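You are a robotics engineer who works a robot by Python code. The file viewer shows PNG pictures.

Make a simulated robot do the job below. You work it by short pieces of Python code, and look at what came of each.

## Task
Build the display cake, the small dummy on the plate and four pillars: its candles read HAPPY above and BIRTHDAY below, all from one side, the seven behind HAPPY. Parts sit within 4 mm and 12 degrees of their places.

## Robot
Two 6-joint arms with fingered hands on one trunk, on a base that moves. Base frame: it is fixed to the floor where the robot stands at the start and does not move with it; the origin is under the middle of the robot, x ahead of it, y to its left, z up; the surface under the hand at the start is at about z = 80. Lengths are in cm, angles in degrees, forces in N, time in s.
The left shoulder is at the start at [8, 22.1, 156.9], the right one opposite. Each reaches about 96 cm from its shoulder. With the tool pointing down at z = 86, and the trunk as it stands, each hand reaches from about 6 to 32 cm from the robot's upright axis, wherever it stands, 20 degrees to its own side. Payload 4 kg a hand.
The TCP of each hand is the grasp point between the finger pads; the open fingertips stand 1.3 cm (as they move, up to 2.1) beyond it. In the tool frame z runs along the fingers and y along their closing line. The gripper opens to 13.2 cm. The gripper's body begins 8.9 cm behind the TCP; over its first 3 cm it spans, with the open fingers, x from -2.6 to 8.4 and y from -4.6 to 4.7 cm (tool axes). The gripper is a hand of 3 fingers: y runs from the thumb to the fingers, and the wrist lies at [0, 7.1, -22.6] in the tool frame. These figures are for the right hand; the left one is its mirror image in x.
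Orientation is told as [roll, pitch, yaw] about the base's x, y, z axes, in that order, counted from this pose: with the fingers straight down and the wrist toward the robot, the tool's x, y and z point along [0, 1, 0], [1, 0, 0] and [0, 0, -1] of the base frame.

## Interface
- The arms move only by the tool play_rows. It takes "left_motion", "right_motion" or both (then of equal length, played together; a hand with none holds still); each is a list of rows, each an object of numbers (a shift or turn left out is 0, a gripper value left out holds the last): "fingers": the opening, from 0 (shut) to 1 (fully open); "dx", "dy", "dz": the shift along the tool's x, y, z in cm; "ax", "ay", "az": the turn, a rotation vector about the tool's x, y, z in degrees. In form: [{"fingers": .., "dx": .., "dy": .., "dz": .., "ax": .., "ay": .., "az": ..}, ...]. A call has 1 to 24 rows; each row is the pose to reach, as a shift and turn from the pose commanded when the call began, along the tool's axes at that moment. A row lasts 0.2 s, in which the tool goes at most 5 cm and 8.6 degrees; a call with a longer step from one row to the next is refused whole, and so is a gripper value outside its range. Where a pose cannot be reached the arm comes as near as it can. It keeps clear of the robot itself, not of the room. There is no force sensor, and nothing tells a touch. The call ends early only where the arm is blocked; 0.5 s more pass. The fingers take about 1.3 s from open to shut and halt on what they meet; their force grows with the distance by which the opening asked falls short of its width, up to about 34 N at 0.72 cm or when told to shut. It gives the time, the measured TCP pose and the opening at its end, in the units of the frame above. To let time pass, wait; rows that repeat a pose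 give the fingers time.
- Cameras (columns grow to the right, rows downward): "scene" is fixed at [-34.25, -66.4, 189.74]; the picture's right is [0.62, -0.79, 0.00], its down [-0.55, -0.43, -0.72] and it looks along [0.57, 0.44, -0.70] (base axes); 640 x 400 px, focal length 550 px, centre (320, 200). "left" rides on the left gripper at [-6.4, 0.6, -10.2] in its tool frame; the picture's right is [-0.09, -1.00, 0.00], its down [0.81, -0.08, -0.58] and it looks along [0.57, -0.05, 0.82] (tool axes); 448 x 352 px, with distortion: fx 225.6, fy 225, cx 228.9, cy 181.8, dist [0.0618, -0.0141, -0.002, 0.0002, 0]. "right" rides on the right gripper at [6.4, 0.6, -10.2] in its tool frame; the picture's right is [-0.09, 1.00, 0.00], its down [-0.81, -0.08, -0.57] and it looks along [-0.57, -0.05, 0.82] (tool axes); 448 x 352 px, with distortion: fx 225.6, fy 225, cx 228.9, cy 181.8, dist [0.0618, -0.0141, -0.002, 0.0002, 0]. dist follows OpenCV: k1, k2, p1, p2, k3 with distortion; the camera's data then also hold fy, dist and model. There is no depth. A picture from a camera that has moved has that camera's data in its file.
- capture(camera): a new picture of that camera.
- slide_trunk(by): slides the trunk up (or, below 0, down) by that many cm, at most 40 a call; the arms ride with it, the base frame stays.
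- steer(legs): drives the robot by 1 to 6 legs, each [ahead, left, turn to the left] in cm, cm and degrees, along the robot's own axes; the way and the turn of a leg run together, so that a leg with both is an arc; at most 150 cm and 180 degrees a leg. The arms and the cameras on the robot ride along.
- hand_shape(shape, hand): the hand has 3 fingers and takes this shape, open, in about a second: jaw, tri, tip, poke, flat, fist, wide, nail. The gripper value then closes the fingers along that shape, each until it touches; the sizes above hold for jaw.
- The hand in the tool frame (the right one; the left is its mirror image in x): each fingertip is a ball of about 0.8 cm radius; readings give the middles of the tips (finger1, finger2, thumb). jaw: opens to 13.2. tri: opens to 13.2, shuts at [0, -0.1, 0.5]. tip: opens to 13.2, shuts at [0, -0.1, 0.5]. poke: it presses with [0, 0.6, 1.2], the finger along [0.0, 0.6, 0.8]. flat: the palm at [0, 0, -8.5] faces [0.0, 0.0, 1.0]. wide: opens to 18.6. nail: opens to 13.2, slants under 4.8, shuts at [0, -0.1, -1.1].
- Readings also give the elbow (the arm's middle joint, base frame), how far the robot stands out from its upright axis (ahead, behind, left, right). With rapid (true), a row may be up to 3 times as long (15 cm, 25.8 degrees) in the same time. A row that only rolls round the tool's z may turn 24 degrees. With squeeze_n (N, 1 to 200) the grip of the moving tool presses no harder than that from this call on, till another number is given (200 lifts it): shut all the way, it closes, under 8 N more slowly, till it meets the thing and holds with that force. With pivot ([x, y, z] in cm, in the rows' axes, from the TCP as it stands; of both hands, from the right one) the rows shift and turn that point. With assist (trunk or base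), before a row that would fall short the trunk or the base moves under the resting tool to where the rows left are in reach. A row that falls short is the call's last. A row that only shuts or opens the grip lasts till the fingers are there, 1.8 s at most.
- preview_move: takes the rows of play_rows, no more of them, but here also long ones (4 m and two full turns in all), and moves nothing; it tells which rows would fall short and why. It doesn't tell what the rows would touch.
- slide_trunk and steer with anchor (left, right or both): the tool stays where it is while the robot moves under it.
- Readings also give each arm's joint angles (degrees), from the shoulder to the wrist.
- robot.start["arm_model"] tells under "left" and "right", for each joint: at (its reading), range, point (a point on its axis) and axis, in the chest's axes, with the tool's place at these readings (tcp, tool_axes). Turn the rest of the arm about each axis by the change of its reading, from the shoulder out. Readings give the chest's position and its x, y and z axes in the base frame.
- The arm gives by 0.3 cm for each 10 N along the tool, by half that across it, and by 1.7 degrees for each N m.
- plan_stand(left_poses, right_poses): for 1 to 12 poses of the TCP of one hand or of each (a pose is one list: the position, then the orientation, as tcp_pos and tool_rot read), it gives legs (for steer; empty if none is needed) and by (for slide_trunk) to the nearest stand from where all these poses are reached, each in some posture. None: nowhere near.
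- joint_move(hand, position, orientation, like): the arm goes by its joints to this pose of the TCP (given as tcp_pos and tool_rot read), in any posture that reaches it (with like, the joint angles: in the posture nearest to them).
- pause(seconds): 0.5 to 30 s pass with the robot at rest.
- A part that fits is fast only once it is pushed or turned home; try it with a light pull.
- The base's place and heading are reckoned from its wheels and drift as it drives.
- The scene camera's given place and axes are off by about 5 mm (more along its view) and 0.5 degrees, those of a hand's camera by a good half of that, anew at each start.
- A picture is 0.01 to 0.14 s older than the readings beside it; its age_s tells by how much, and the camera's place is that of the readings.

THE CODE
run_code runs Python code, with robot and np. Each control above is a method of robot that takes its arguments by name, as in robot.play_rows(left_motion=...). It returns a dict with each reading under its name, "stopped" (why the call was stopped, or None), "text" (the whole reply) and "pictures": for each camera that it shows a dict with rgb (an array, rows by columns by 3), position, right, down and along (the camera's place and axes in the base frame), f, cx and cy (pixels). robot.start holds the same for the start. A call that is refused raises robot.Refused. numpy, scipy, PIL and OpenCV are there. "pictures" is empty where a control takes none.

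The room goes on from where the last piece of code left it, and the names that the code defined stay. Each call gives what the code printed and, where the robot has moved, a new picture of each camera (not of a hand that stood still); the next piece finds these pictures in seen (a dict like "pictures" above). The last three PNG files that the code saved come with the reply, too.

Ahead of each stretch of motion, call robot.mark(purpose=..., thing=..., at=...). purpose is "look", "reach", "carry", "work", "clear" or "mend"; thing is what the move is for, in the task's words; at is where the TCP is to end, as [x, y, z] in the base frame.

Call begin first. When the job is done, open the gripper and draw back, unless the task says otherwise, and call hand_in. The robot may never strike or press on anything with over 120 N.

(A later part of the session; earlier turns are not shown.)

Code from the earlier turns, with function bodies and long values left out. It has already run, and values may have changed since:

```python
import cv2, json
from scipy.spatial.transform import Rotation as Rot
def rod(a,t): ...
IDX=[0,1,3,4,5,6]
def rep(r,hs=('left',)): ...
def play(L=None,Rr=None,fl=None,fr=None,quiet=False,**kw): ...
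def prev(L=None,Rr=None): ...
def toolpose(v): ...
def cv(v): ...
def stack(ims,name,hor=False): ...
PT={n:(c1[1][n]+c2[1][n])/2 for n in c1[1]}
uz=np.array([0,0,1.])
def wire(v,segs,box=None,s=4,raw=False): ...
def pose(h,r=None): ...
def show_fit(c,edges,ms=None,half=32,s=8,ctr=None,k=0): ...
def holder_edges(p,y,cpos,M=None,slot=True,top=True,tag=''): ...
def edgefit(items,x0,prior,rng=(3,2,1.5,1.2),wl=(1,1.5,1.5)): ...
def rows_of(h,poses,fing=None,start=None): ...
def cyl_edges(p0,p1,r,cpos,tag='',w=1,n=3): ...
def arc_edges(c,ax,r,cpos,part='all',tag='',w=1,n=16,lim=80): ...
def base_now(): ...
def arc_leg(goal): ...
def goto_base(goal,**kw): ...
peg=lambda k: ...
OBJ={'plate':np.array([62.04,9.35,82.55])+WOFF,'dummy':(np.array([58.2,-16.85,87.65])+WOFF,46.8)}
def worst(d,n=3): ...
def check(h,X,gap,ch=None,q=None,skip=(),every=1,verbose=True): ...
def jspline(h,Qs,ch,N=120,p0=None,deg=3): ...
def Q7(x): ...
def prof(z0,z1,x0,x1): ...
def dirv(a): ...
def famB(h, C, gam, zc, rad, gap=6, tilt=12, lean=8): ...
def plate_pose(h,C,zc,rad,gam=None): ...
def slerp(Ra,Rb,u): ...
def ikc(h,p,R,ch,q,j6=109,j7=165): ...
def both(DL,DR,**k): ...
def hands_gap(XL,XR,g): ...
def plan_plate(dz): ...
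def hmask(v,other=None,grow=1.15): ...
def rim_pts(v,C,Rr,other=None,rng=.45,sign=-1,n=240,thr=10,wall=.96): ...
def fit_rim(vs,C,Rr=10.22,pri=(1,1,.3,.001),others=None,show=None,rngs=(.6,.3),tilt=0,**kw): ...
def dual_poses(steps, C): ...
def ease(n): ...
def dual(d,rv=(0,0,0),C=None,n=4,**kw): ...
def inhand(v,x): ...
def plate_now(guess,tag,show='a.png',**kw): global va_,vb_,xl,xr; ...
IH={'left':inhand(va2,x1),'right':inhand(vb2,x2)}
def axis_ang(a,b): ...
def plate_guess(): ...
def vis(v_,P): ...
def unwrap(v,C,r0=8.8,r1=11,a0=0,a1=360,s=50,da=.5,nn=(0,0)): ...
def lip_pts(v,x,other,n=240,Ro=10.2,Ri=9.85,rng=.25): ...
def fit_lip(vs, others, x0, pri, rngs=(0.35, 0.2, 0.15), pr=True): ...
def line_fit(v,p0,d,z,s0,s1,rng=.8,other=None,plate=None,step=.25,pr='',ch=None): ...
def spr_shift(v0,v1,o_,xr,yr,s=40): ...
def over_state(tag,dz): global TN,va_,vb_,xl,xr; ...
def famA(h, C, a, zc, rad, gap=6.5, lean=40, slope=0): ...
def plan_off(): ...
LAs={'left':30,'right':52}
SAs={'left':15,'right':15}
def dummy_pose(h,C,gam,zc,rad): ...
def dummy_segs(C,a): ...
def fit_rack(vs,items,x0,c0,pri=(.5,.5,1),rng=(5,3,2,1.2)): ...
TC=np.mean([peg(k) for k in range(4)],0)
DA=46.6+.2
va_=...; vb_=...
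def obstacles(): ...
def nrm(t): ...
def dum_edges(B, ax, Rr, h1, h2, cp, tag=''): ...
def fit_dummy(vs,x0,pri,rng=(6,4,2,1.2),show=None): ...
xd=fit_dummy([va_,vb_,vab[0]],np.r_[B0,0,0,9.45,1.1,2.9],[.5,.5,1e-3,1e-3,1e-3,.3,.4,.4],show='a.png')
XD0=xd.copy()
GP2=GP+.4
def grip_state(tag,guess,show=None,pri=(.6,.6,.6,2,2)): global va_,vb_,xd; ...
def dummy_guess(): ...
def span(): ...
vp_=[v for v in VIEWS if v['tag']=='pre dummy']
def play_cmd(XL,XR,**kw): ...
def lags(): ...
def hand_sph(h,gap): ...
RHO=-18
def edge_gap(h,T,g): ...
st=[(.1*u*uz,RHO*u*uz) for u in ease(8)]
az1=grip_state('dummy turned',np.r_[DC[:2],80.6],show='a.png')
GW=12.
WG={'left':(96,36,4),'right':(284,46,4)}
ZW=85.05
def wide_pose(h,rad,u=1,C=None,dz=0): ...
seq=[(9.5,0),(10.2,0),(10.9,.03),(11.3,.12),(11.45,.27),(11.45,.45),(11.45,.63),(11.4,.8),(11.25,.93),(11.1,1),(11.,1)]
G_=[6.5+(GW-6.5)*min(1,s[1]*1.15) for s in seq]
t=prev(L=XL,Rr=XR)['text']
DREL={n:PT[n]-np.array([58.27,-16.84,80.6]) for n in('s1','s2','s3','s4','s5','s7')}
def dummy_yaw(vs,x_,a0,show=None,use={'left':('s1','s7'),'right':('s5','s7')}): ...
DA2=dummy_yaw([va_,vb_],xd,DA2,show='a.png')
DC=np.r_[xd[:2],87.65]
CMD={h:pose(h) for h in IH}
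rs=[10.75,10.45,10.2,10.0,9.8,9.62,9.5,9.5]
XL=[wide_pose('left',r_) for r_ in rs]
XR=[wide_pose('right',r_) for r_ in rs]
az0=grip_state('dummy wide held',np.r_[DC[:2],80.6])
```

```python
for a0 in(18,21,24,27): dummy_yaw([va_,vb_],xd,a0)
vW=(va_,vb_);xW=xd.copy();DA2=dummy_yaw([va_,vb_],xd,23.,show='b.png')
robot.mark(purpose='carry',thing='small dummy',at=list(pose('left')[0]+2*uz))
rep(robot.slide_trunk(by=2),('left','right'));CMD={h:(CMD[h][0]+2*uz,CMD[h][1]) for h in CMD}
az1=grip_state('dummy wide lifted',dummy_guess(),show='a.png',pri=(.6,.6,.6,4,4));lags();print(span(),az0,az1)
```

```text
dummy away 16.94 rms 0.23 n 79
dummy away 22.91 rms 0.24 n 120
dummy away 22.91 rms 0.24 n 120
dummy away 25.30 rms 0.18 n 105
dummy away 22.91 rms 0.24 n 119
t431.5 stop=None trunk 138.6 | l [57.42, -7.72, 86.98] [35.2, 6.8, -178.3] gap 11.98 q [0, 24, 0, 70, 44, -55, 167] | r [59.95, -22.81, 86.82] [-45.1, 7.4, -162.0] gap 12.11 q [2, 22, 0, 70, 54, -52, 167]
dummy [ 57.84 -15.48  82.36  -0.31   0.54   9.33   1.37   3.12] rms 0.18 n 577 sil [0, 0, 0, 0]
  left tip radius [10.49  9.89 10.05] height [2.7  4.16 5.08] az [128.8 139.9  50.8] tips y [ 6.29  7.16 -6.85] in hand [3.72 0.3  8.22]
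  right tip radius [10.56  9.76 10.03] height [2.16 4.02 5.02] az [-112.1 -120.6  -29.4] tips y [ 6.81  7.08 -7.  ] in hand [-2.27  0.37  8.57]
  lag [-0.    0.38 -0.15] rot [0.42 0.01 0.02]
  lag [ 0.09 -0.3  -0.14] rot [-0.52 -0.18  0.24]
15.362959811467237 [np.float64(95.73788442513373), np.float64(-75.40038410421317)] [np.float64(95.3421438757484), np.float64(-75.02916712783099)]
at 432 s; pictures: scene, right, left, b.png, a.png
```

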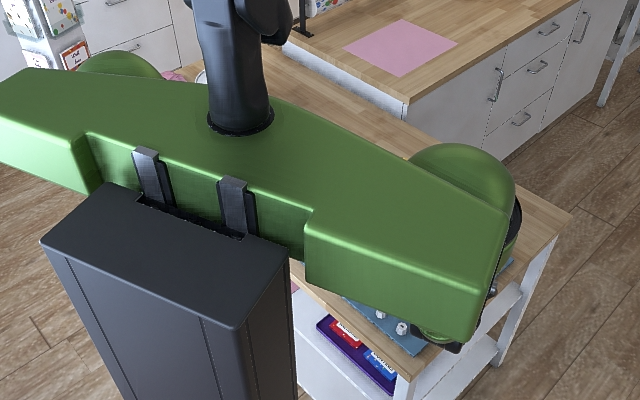

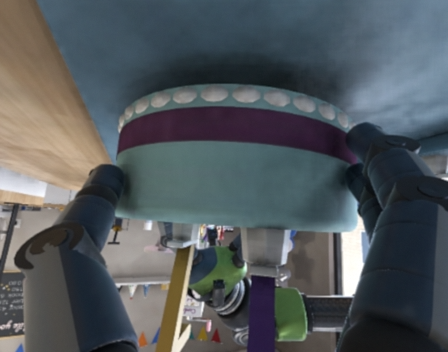

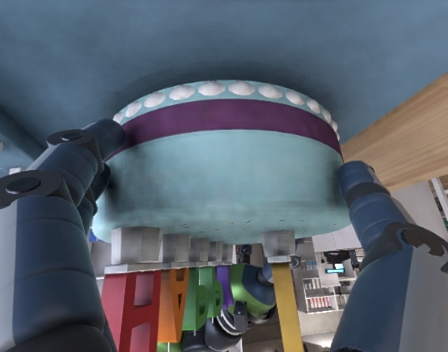

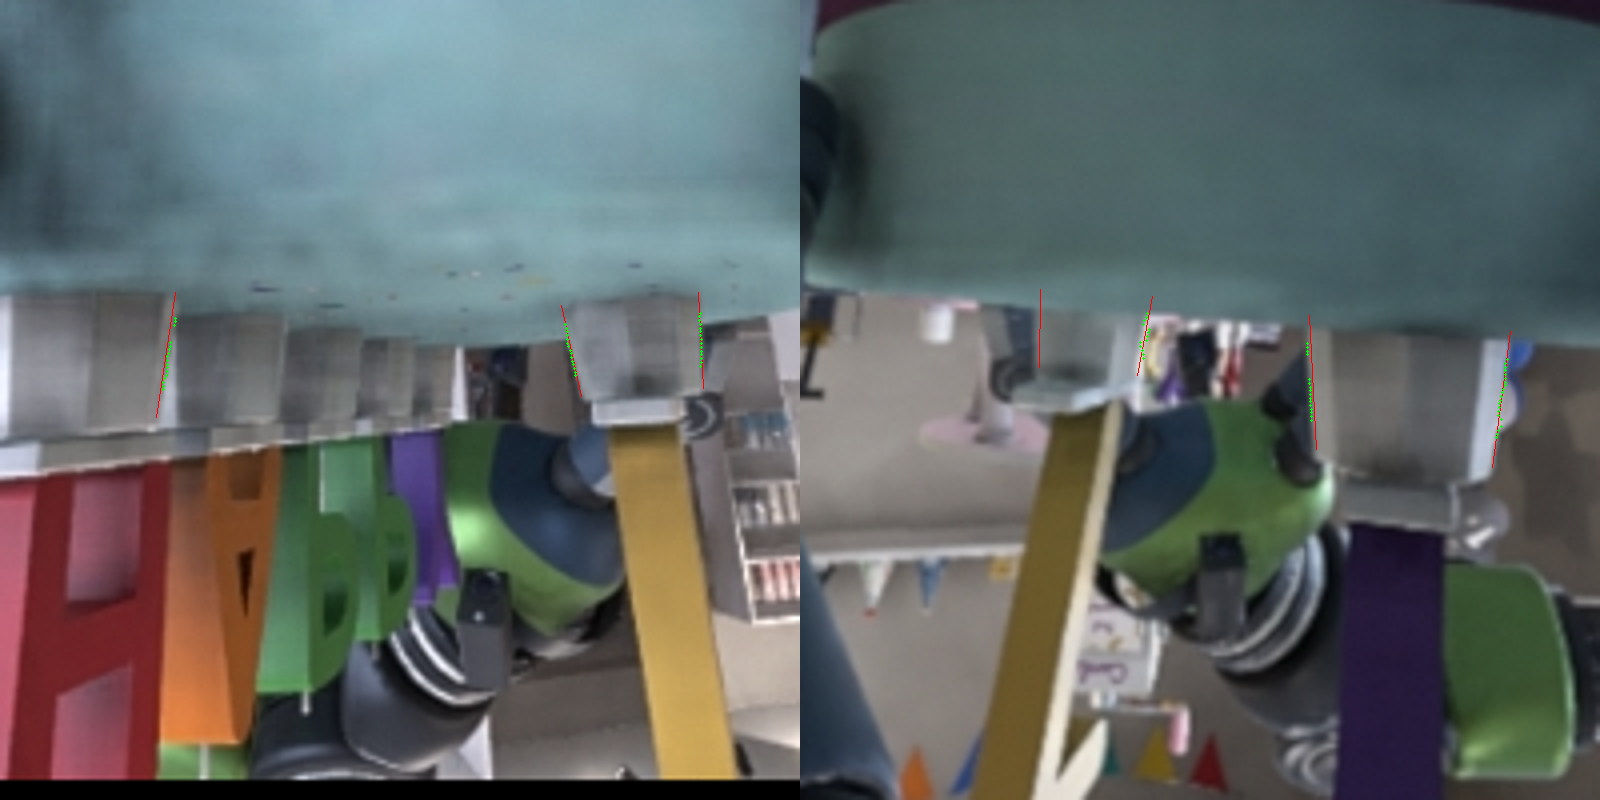

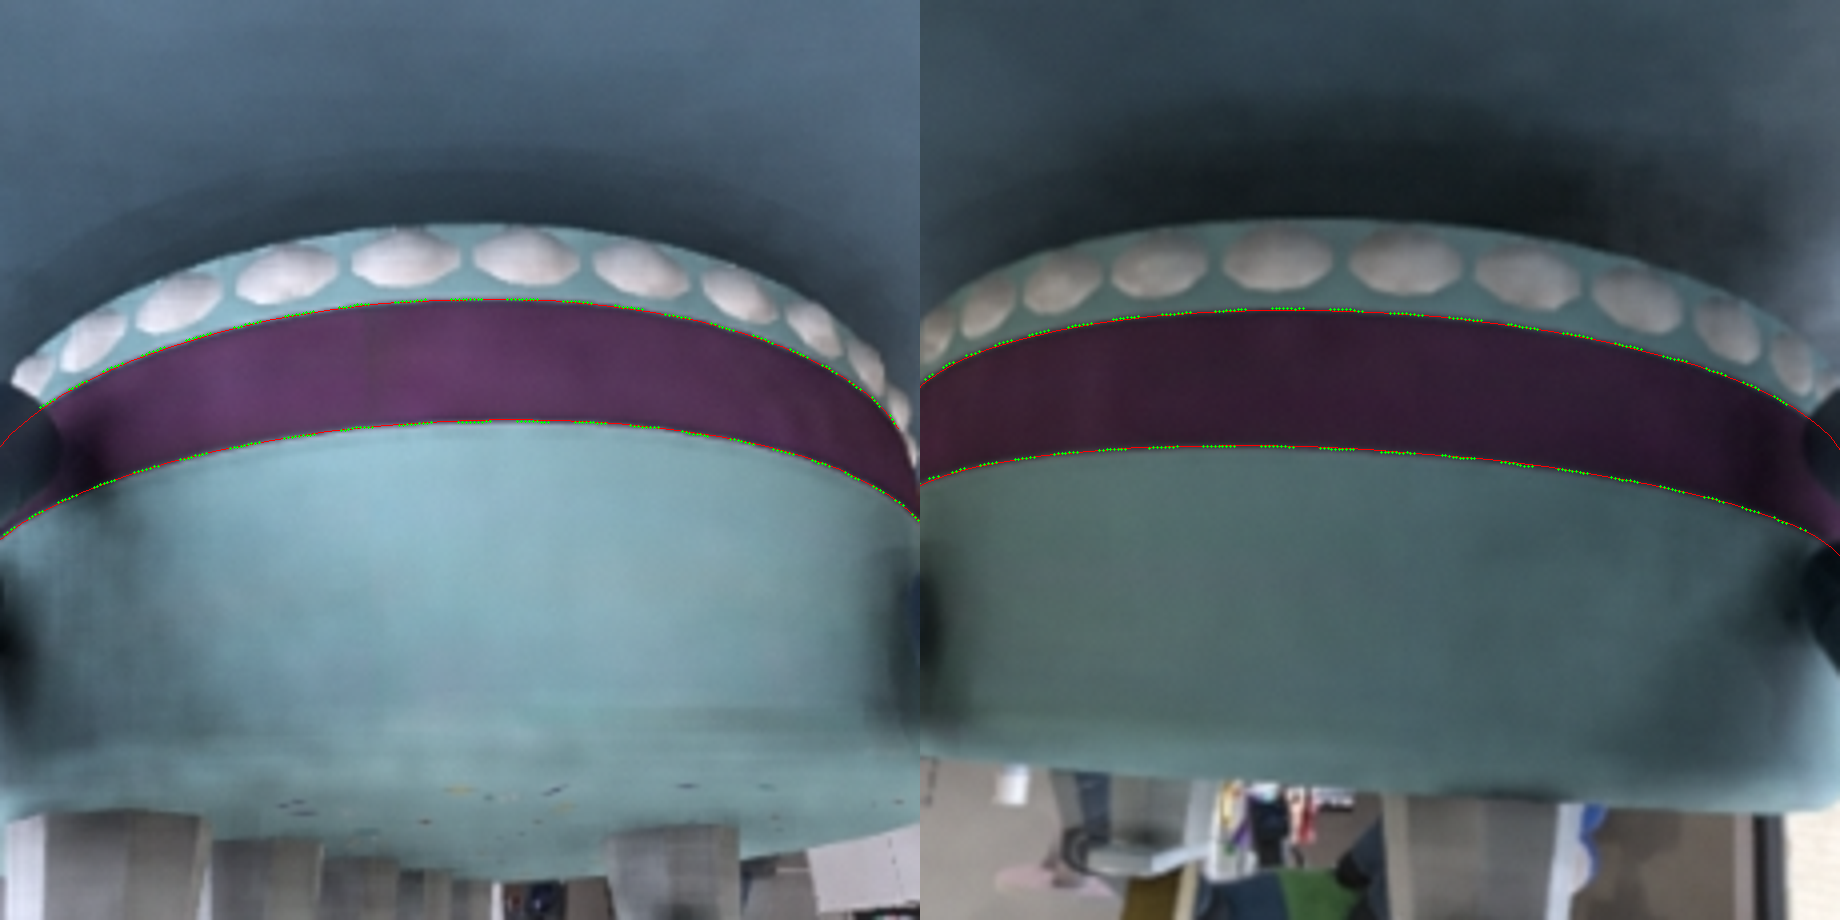

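```python
x0_=XD0.copy();print('check on the untouched dummy:');dummy_yaw(vp_,x0_,46.8)
XL=[(CMD['left'][0]-.2*dirv(100),CMD['left'][1])];XR=[(CMD['right'][0]+.2*dirv(100),CMD['right'][1])]
robot.mark(purpose='carry',thing='small dummy',at=list(pose('left')[0]+19.4*uz));play_cmd(XL,XR)
az1=grip_state('dummy firm',dummy_guess());lags()
if np.abs(xd[3:5]).max()<1.5 and xd[2]>82.15:
    up=float(101.75-xd[2]);rep(robot.slide_trunk(by=up),('left','right'));CMD={h:(CMD[h][0]+up*uz,CMD[h][1]) for h in CMD}
    az1=grip_state('dummy high',dummy_guess());lags();DA2=dummy_yaw([va_,vb_],xd,22.9);print(span())
```

```text
check on the untouched dummy:
dummy away 47.07 rms 0.25 n 59
t432.4 stop=None trunk 138.6 | l [57.39, -7.89, 87.06] [35.1, 6.9, -178.4] gap 12.16 q [0, 24, 0, 70, 44, -55, 167] | r [60.02, -22.84, 86.95] [-44.9, 7.5, -162.0] gap 12.18 q [2, 22, 0, 70, 54, -52, 167]
dummy [ 57.74 -15.56  82.44   0.16   0.76   9.33   1.37   3.12] rms 0.20 n 568 sil [0, 0, 0, 0]
  left tip radius [10.52  9.75  9.97] height [2.69 4.05 5.12] az [129.6 140.   49.9] tips y [ 6.51  7.16 -6.85] in hand [3.67 0.39 8.08]
  right tip radius [10.46  9.6  10.3 ] height [2.1  3.97 5.12] az [-111.3 -119.2  -28.8] tips y [ 6.81  6.96 -7.1 ] in hand [-2.3   0.55  8.57]
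  lag [-0.04  0.37 -0.13] rot [ 0.54 -0.14 -0.01]
  lag [ 0.2  -0.53 -0.05] rot [-0.59 -0.23  0.22]
t435.4 stop=None trunk 158.0 | l [57.47, -7.99, 106.31] [35.1, 6.8, -178.4] gap 11.95 q [0, 24, 0, 70, 44, -55, 167] | r [59.98, -22.73, 106.09] [-45.0, 7.6, -162.2] gap 12.10 q [2, 22, 0, 70, 54, -51, 167]
dummy [ 57.87 -15.6  101.65  -0.3    0.75   9.33   1.37   3.12] rms 0.12 n 582 sil [0, 0, 0, 0]
  left tip radius [10.5   9.84  9.97] height [2.78 4.27 5.08] az [129.8 141.   49.8] tips y [ 6.51  7.33 -6.85] in hand [3.62 0.37 8.1 ]
  right tip radius [10.14  9.84  9.99] height [2.24 4.01 4.97] az [-111.4 -121.4  -29.1] tips y [ 6.52  7.31 -6.9 ] in hand [-2.18  0.5   8.46]
  lag [ 0.07  0.3  -0.2 ] rot [ 0.48  0.02 -0.05]
  lag [ 0.19 -0.44 -0.14] rot [-0.56 -0.29  0.03]
dummy away 23.16 rms 0.27 n 110
15.031957152087177
at 435 s; pictures: scene, right, left
```

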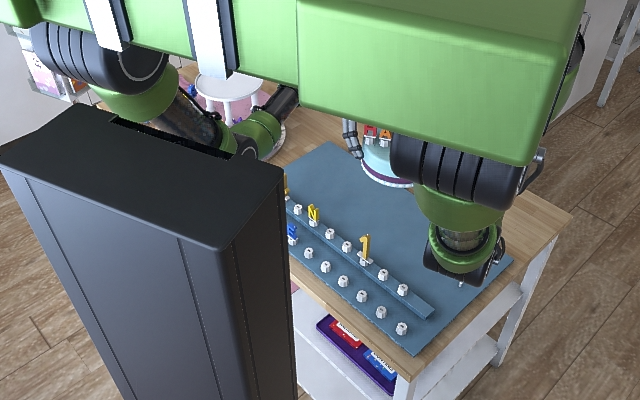

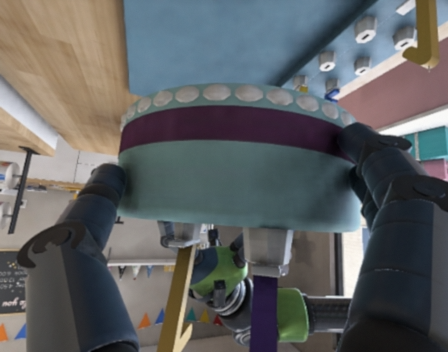

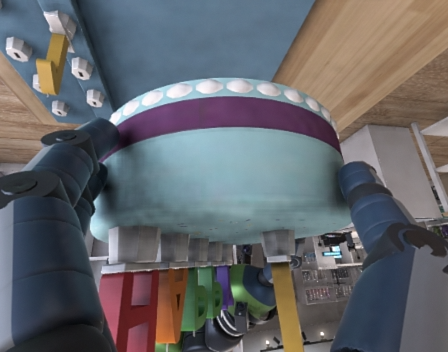

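```python
vq=(va_,vb_);xq=xd.copy();r=robot.pause(seconds=4);rep(r,('left','right'))
az1=grip_state('dummy high 2',dummy_guess());lags();print(span())
for a,b in zip(vq,(va_,vb_)):
    g0,g1=[cv2.GaussianBlur(v['rgb'].astype(np.float32).mean(2),(0,0),1) for v in(a,b)];print(a['cam'],cv2.phaseCorrelate(g0[85:150,150:310],g1[85:150,150:310]))
```

```text
t439.4 stop=None trunk 158.0 | l [57.4, -7.84, 106.34] [35.1, 7.0, -178.4] gap 12.14 q [0, 24, 0, 70, 44, -55, 167] | r [59.95, -22.71, 106.3] [-45.1, 7.7, -162.1] gap 12.10 q [2, 22, 0, 70, 54, -51, 167]
dummy [ 57.77 -15.48 101.72  -0.26   0.91   9.33   1.37   3.12] rms 0.18 n 584 sil [0, 0, 0, 1]
  left tip radius [10.48  9.85  9.98] height [2.64 4.3  5.15] az [129.6 140.8  49.9] tips y [ 6.51  7.33 -6.85] in hand [3.64 0.38 8.14]
  right tip radius [10.18  9.87 10.1 ] height [2.28 4.04 5.04] az [-110.6 -120.6  -29.1] tips y [ 6.52  7.31 -6.9 ] in hand [-2.19  0.58  8.58]
  lag [-0.02  0.46 -0.1 ] rot [ 0.55 -0.11 -0.07]
  lag [ 0.19 -0.39 -0.  ] rot [-0.49 -0.33  0.12]
15.148711897652552
left ((-0.043927454489335105, -0.7027145037218077), 0.9296351427833239)
right ((0.0945634938065183, -0.300729745567331), 0.8950149062607023)
at 439 s; pictures: scene
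```

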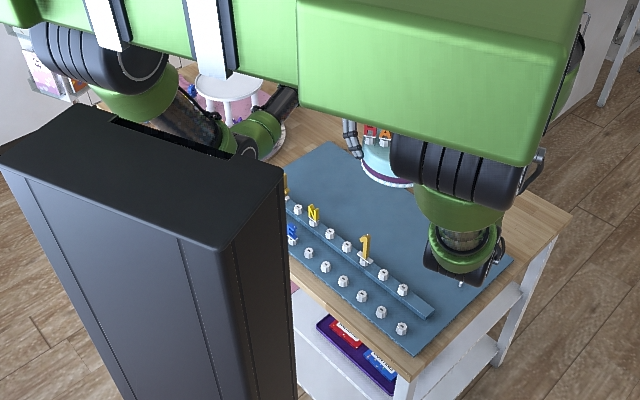

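```python
DN=np.array([57.82,-15.54,0]);TT=np.array([59.96,45.85,0]);dturn=-8.05-23.1;b=base_now();M=rod(uz,dturn)
goal=np.r_[(TT+M@(np.r_[b[:2],0]-DN))[:2],b[2]+dturn];print(goal,arc_leg(goal))
robot.mark(purpose='carry',thing='small dummy',at=list(TT+M@(pose('left')[0]-DN)))
goto_base(tuple(goal))
az1=grip_state('dummy over',dummy_guess());DA3=dummy_yaw([va_,vb_],xd,23.1+dturn);print(span(),xd[:3])
segs=[(np.array([np.r_[xd[:2],z]+10.22*dirv(t) for t in range(0,361,4)]),(255,0,0)) for z in(100.52,)]
stack([wire(v_,segs,(60,0,400,200),4) for v_ in(va_,vb_)],'a.png')
```

```text
[ -3.63  67.06 -18.69] [-1.36, 98.62, -31.15]
t445.7 stop=None trunk 158.0 | l [64.18, 49.73, 106.42] [35.2, 6.8, 150.0] gap 12.10 q [0, 24, 0, 70, 44, -55, 167] | r [58.52, 35.7, 106.18] [-45.1, 7.6, 166.2] gap 12.12 q [2, 21, 0, 70, 54, -52, 167]
base [ -2.82  64.86 -19.27] goal (np.float64(-3.6297564217119245), np.float64(67.06439123507236), np.float64(-18.687069481408443))
dummy [ 60.44  42.96 101.63   0.1    0.43   9.33   1.37   3.12] rms 0.12 n 584 sil [0, 0, 0, 0]
  left tip radius [10.36  9.88 10.01] height [2.85 4.38 5.21] az [ 97.4 109.2  18.3] tips y [ 6.32  7.33 -6.85] in hand [3.55 0.39 8.25]
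  right tip radius [10.13  9.79  9.98] height [2.17 3.98 5.01] az [-142.6 -152.5  -60.3] tips y [ 6.45  7.2  -7.  ] in hand [-2.17  0.47  8.44]
dummy away -8.33 rms 0.24 n 120
15.049970134697396 [ 60.44  42.96 101.63]
at 446 s; pictures: scene, right, left, a.png
```

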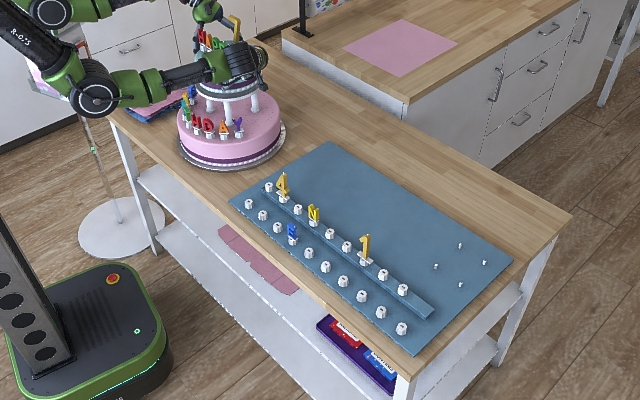

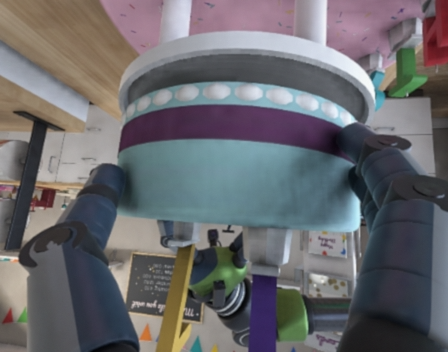

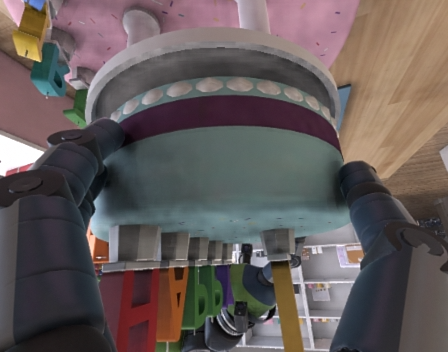

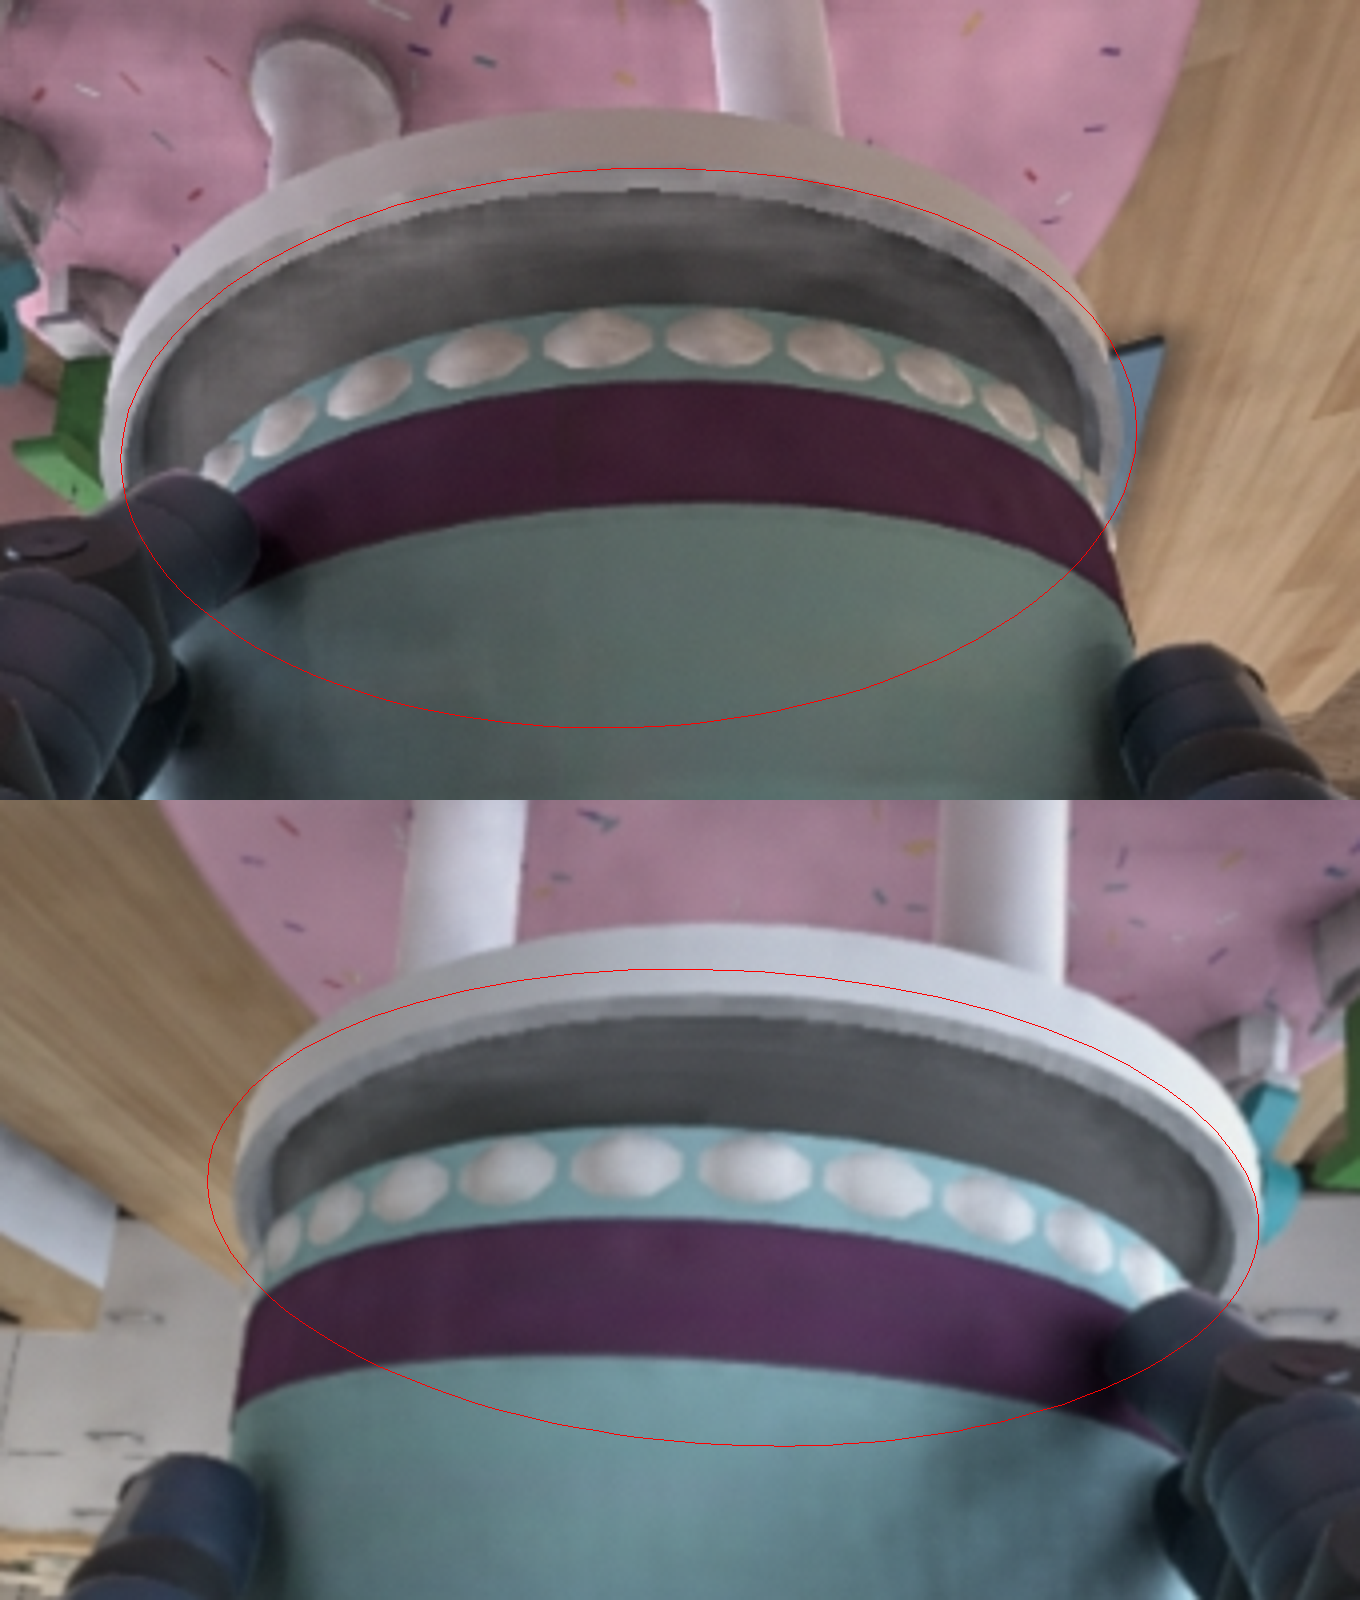

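```python
def plate_edges(C,Ro,Ri,cp):
    d=np.linalg.norm((cp-C)[:2]);lim=np.degrees(np.arccos(Ro/d))
    return arc_edges(C-.97*uz,uz,Ro,cp,'near','b',n=60,lim=lim-3)+arc_edges(C,uz,Ri,cp,'near','i',n=60,lim=lim+3)+arc_edges(C,uz,Ro,cp,'near','o',n=60,lim=lim-10,w=.3)
def fit_plate(vs,x0,pri,rng=(6,4,2,1.2),show=None):
    its=[(cv(v),hmask(v,None,1.0),lambda x,c=cv(v):plate_edges(x[:3],x[3],x[4],np.array(c['position']))) for v in vs]
    x,e,ms=edgefit(its,x0,np.array(pri,float),rng=rng);print('plate',x.round(2),'rms %.2f n %d'%(e,len(ms)))
    if show: stack([show_fit(it[0],it[2](x),ms,half=150,s=3,k=k,ctr=x[:3]) for k,it in enumerate(its)],show,True)
    return x
xp=fit_plate([va_,vb_],np.r_[xd[:2]+[-.35,.4],100.52,10.22,9.85],[.5,.5,.15,.05,.1],show='a.png')
def offsets():
    o=[]
    for v_ in(va_,vb_):
        a=fit_plate([v_],xp,[.5,.5,.02,1e-3,1e-3],rng=(3,2,1.2));b=fit_dummy([v_],xd,[.5,.5,.02,.3,.3,1e-3,1e-3,1e-3],rng=(3,2,1.2));o.append(a[:3]-b[:3])
    print('plate - dummy: joint',xp[:3]-xd[:3],'each',o);return o
offsets()
its=[]
for v_,ks in((va_,(1,3)),(vb_,(0,2))):
    c=cv(v_)
    def md(x,c=c,ks=ks):
        Eg=[]
        for k in ks:
            P=np.r_[x[:2],0]+rod(uz,x[2])@((peg(k)-TC)*[1,1,0]);Eg+=cyl_edges(P+93*uz,P+96.3*uz,1.13,np.array(c['position']),'k%d'%k,n=5)
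        return Eg
    its.append((c,None,md))
x,e,ms=edgefit(its,np.r_[xp[:2],0],np.array([.3,.3,2]),rng=(5,3,2,1.2));print('pillar square',x.round(2),e,len(ms),'-> cake away',-8.26+x[2],'dummy',DA3)
```

```text
plate [ 60.25  43.25 100.59  10.14   9.84] rms 0.20 n 1028
plate [ 60.25  43.25 100.6   10.14   9.84] rms 0.19 n 504
dummy [ 60.44  42.99 101.64   0.1    0.3    9.33   1.37   3.12] rms 0.12 n 296 sil [0, 0]
plate [ 60.25  43.26 100.58  10.14   9.84] rms 0.21 n 520
dummy [ 60.41  42.92 101.64   0.2    0.5    9.33   1.37   3.12] rms 0.08 n 288 sil [0, 0]
plate - dummy: joint [-0.19  0.29 -1.04] each [array([-0.19,  0.26, -1.04]), array([-0.15,  0.33, -1.06])]
pillar square [60.31 43.44  1.48] 0.17158975962973264 77 -> cake away -6.783660829990636 dummy -8.32636793175355
at 446 s; pictures: a.png
```

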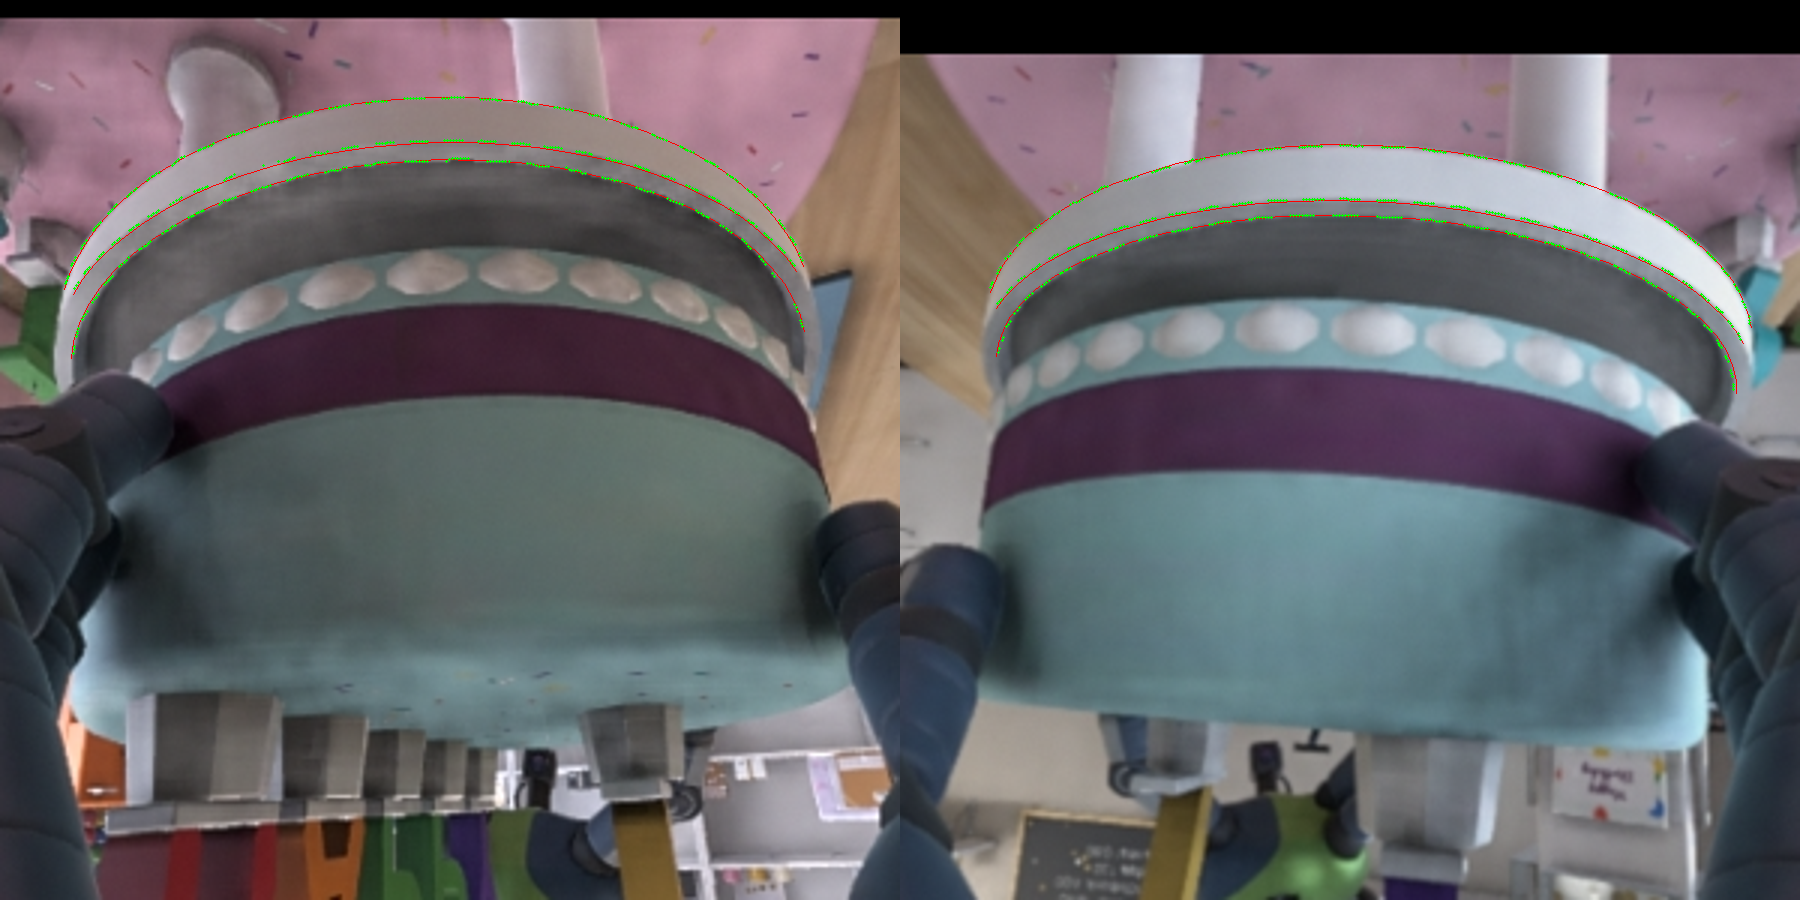

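```python
e_=np.r_[(xp[:2]-xd[:2]),0];robot.mark(purpose='carry',thing='small dummy',at=list(pose('left')[0]+e_-1.7*uz))
XL,XR=dual_poses([(e_*.7-.2*uz,[0,0,0]),(e_-.6*uz,[0,0,0]),(e_-.8*uz,[0,0,0])],xd[:3]);play(L=XL,Rr=XR)
def seat_state(tag,show=None):
    global xp
    grip_state(tag,dummy_guess());xp=fit_plate([va_,vb_],xp,[.3,.3,.1,1e-3,1e-3],rng=(3,2,1.2),show=show);print('plate - dummy',xp[:3]-xd[:3],'span %.2f'%span());return xp[:3]-xd[:3]
d_=seat_state('dummy at lip')
if np.linalg.norm(d_[:2])<.16:
    rep(robot.slide_trunk(by=float(d_[2]-.5-.15)),('left','right'));d_=seat_state('dummy on plate','a.png')
```

```text
t447.0 stop=None trunk 158.0 | l [63.88, 50.0, 105.58] [35.3, 6.9, 150.0] gap 12.18 q [0, 24, 0, 70, 45, -54, 166] | r [58.21, 36.17, 105.32] [-45.2, 7.4, 166.2] gap 12.04 q [2, 21, 0, 69, 55, -51, 166]
dummy [ 60.2   43.36 100.85   0.17   0.48   9.33   1.37   3.12] rms 0.11 n 591 sil [0, 0, 0, 0]
  left tip radius [10.54  9.81 10.04] height [2.75 4.31 5.23] az [ 99.2 109.5  16.9] tips y [ 6.72  7.33 -7.04] in hand [3.51 0.4  8.14]
  right tip radius [10.17  9.8   9.98] height [2.16 3.99 5.  ] az [-143.4 -152.4  -60.2] tips y [ 6.59  7.2  -7.  ] in hand [-2.15  0.45  8.45]
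plate [ 60.23  43.33 100.62  10.14   9.84] rms 0.22 n 1015
plate - dummy [ 0.03 -0.03 -0.22] span 14.96
t448.0 stop=None trunk 157.3 | l [63.92, 50.12, 104.64] [35.1, 6.8, 149.9] gap 12.11 q [0, 24, 0, 69, 45, -54, 166] | r [58.42, 36.1, 104.41] [-45.2, 7.5, 166.2] gap 12.14 q [2, 21, 0, 68, 55, -50, 166]
dummy [60.17 43.48 99.95  0.72  0.34  9.33  1.37  3.12] rms 0.20 n 562 sil [0, 0, 0, 2]
  left tip radius [10.45  9.76 10.06] height [2.79 4.23 5.31] az [ 98.2 109.   16.5] tips y [ 6.6   7.33 -7.04] in hand [3.54 0.5  8.12]
  right tip radius [10.09  9.72 10.23] height [2.23 3.98 5.14] az [-140.8 -150.8  -59.6] tips y [ 6.43  7.2  -7.  ] in hand [-2.23  0.74  8.56]
plate [ 60.27  43.36 100.54  10.14   9.84] rms 0.27 n 901
plate - dummy [ 0.1  -0.12  0.59] span 15.05
at 448 s; pictures: scene, right, left, a.png
```

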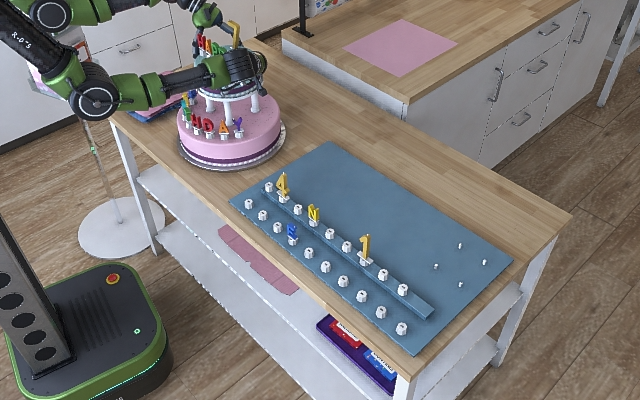

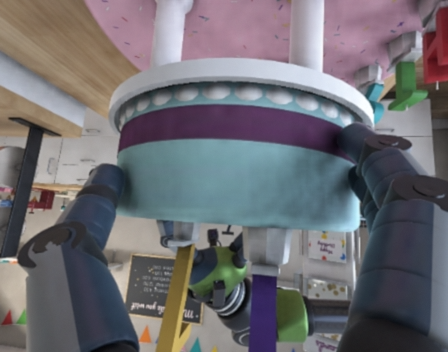

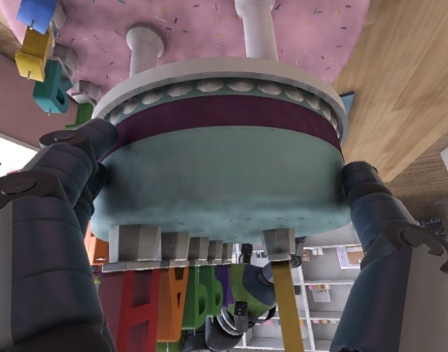

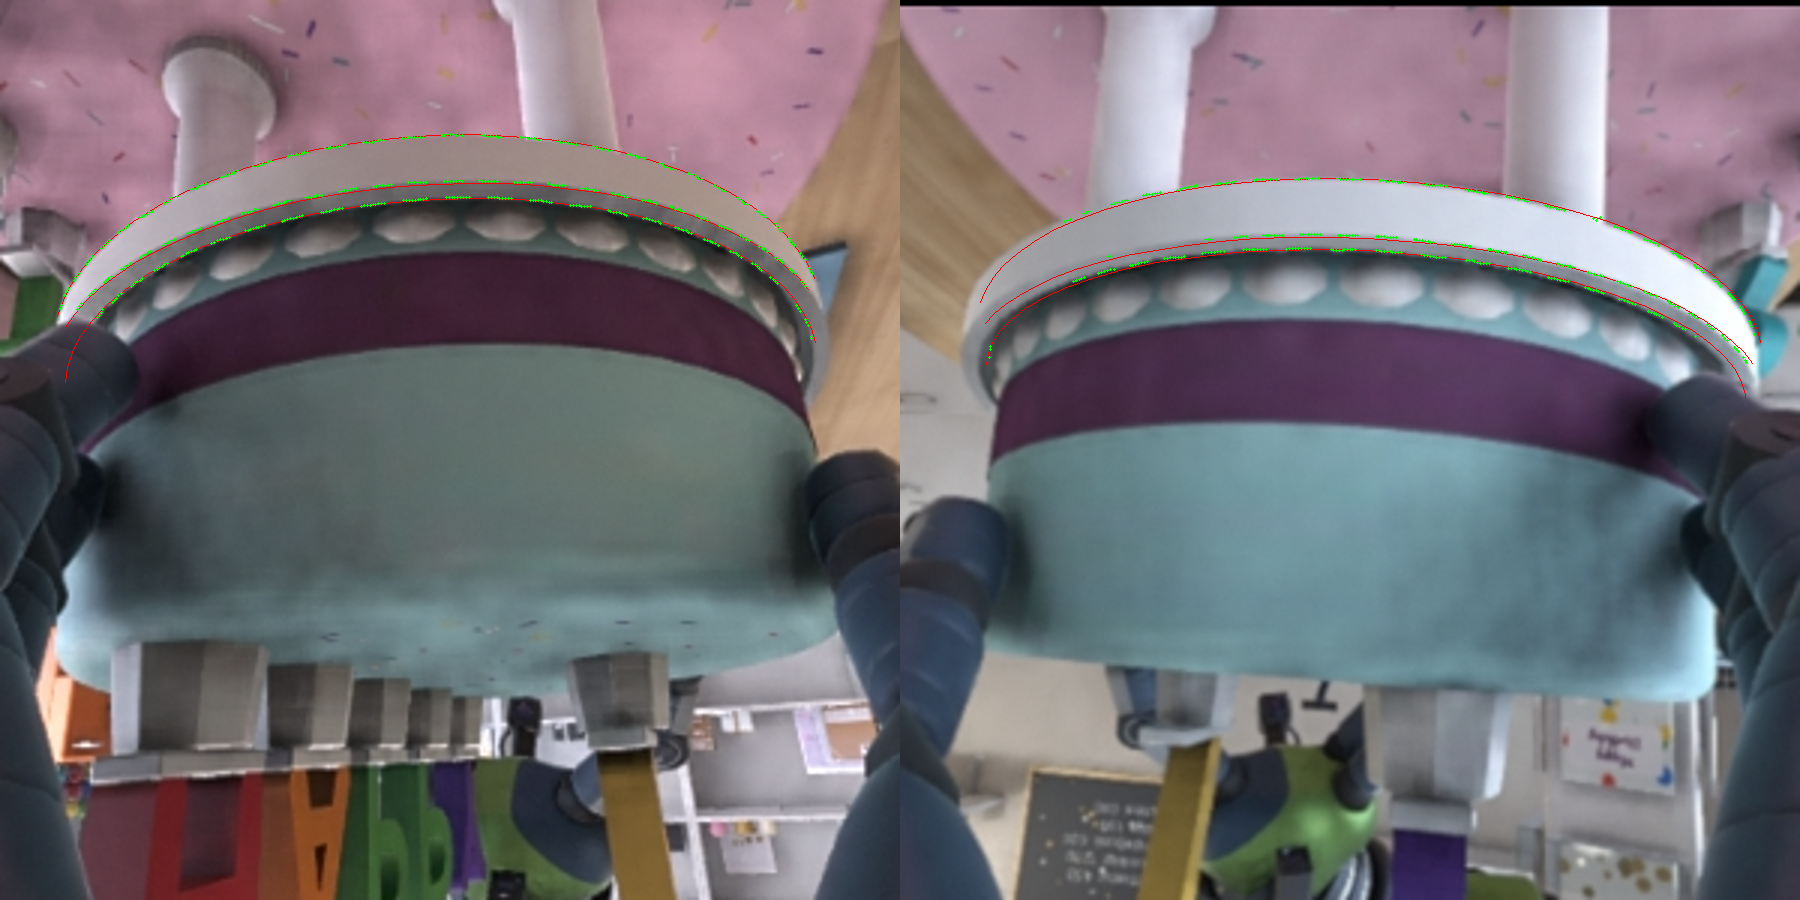

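```python
offsets()
rep(robot.slide_trunk(by=-.3),('left','right'));d_=seat_state('dummy on plate');offsets();print([toolpose(v_)[0] for v_ in(va_,vb_)])
```

```text
plate [ 60.24  43.35 100.52  10.14   9.84] rms 0.21 n 502
dummy [60.24 43.46 99.95  0.24  0.47  9.33  1.37  3.12] rms 0.12 n 299 sil [0, 0]
plate [ 60.41  43.26 100.57  10.14   9.84] rms 0.21 n 511
dummy [60.37 43.27 99.96  0.35  0.73  9.33  1.37  3.12] rms 0.08 n 289 sil [0, 0]
plate - dummy: joint [ 0.1  -0.12  0.59] each [array([-0.  , -0.11,  0.57]), array([ 0.04, -0.  ,  0.61])]
t448.9 stop=None trunk 157.1 | l [63.95, 50.02, 104.54] [35.3, 6.8, 149.9] gap 12.10 q [0, 24, 0, 69, 45, -54, 166] | r [58.22, 36.11, 104.4] [-45.2, 7.6, 166.1] gap 12.14 q [2, 21, 0, 68, 55, -50, 166]
dummy [60.28 43.34 99.91  0.02  0.35  9.33  1.37  3.12] rms 0.16 n 586 sil [0, 0, 0, 0]
  left tip radius [10.41  9.83 10.04] height [2.65 4.12 5.17] az [ 98.3 109.8  17.1] tips y [ 6.48  7.36 -7.04] in hand [3.52 0.36 8.14]
  right tip radius [10.21  9.86 10.05] height [2.27 4.01 5.04] az [-142.1 -152.   -60.7] tips y [ 6.43  7.2  -7.  ] in hand [-2.22  0.47  8.54]
plate [ 60.3   43.32 100.6   10.14   9.84] rms 0.21 n 977
plate - dummy [ 0.02 -0.02  0.69] span 15.09
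plate [ 60.28  43.3  100.57  10.14   9.84] rms 0.21 n 487
dummy [60.28 43.39 99.92 -0.02  0.16  9.33  1.37  3.12] rms 0.11 n 298 sil [0, 0]
plate [ 60.3   43.26 100.64  10.14   9.84] rms 0.21 n 505
dummy [60.27 43.26 99.92  0.06  0.49  9.33  1.37  3.12] rms 0.09 n 289 sil [0, 0]
plate - dummy: joint [ 0.02 -0.02  0.69] each [array([ 0.  , -0.09,  0.66]), array([0.02, 0.  , 0.72])]
[array([ 63.91,  49.99, 104.53]), array([ 58.33,  35.97, 104.38])]
at 449 s; pictures: scene
```

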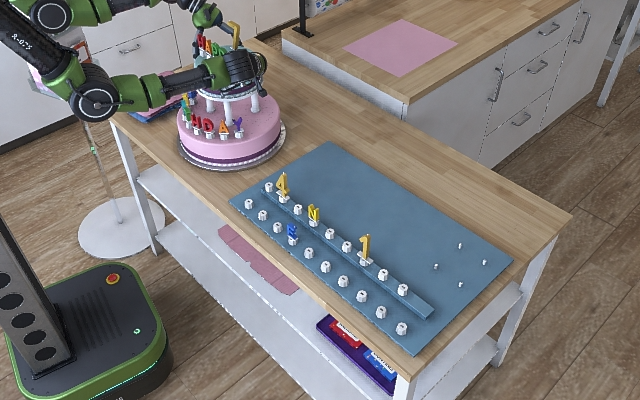

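```python
ga=dirv(68.4);nb=dirv(158.4);prof_=[(.3,.08,.03),(.6,.16,.07),(.9,.24,.1),(1.2,.3,.15),(1.7,.33,.2),(2.5,.33,.3),(3.2,.33,.5),(3.5,.33,.6)]
XL=[(pose('left')[0]+a*ga+b*nb+c_*uz,pose('left')[1]) for a,b,c_ in prof_];XR=[(pose('right')[0]-a*ga+b*nb+c_*uz,pose('right')[1]) for a,b,c_ in prof_]
robot.mark(purpose='clear',thing='small dummy',at=list(XL[-1][0]));play(L=XL,Rr=XR)
grip_state('dummy released',xd[:3]);xp=fit_plate([va_,vb_],xp,[.3,.3,.1,1e-3,1e-3],rng=(4,3,2,1.2),show='a.png');offsets();dummy_yaw([va_,vb_],xd,-8.3,show='b.png')
```

```text
t451.1 stop=None trunk 157.1 | l [64.68, 53.0, 104.99] [35.5, 6.8, 150.1] gap 11.98 q [4, 23, 0, 71, 46, -57, 164] | r [56.77, 33.31, 104.92] [-45.4, 7.6, 166.0] gap 12.10 q [6, 20, 0, 70, 56, -54, 165]
dummy [60.23 43.35 99.91 -0.06  0.16  9.33  1.37  3.12] rms 0.19 n 573 sil [19, 20, 20, 4]
  left tip radius [13.55 12.09 11.92] height [3.18 4.6  5.56] az [ 94.1 100.   30.3] tips y [ 6.76  6.78 -6.94] in hand [ 5.62 -0.39 10.33]
  right tip radius [13.32 12.2  11.92] height [2.79 4.63 5.59] az [-138.2 -143.4  -74.1] tips y [ 6.83  6.85 -6.84] in hand [-3.82 -0.22 11.11]
plate [ 60.24  43.3  100.59  10.14   9.84] rms 0.22 n 826
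plate [ 60.21  43.28 100.56  10.14   9.84] rms 0.21 n 417
dummy [60.16 43.31 99.87 -0.01  0.15  9.33  1.37  3.12] rms 0.14 n 296 sil [20, 20]
plate [ 60.28  43.28 100.59  10.14   9.84] rms 0.20 n 407
dummy [60.24 43.3  99.9   0.01  0.25  9.33  1.37  3.12] rms 0.08 n 274 sil [20, 4]
plate - dummy: joint [ 0.01 -0.05  0.68] each [array([ 0.05, -0.03,  0.7 ]), array([ 0.03, -0.02,  0.69])]
dummy away -8.54 rms 0.19 n 81
at 451 s; pictures: scene, right, left, a.png, b.png
```

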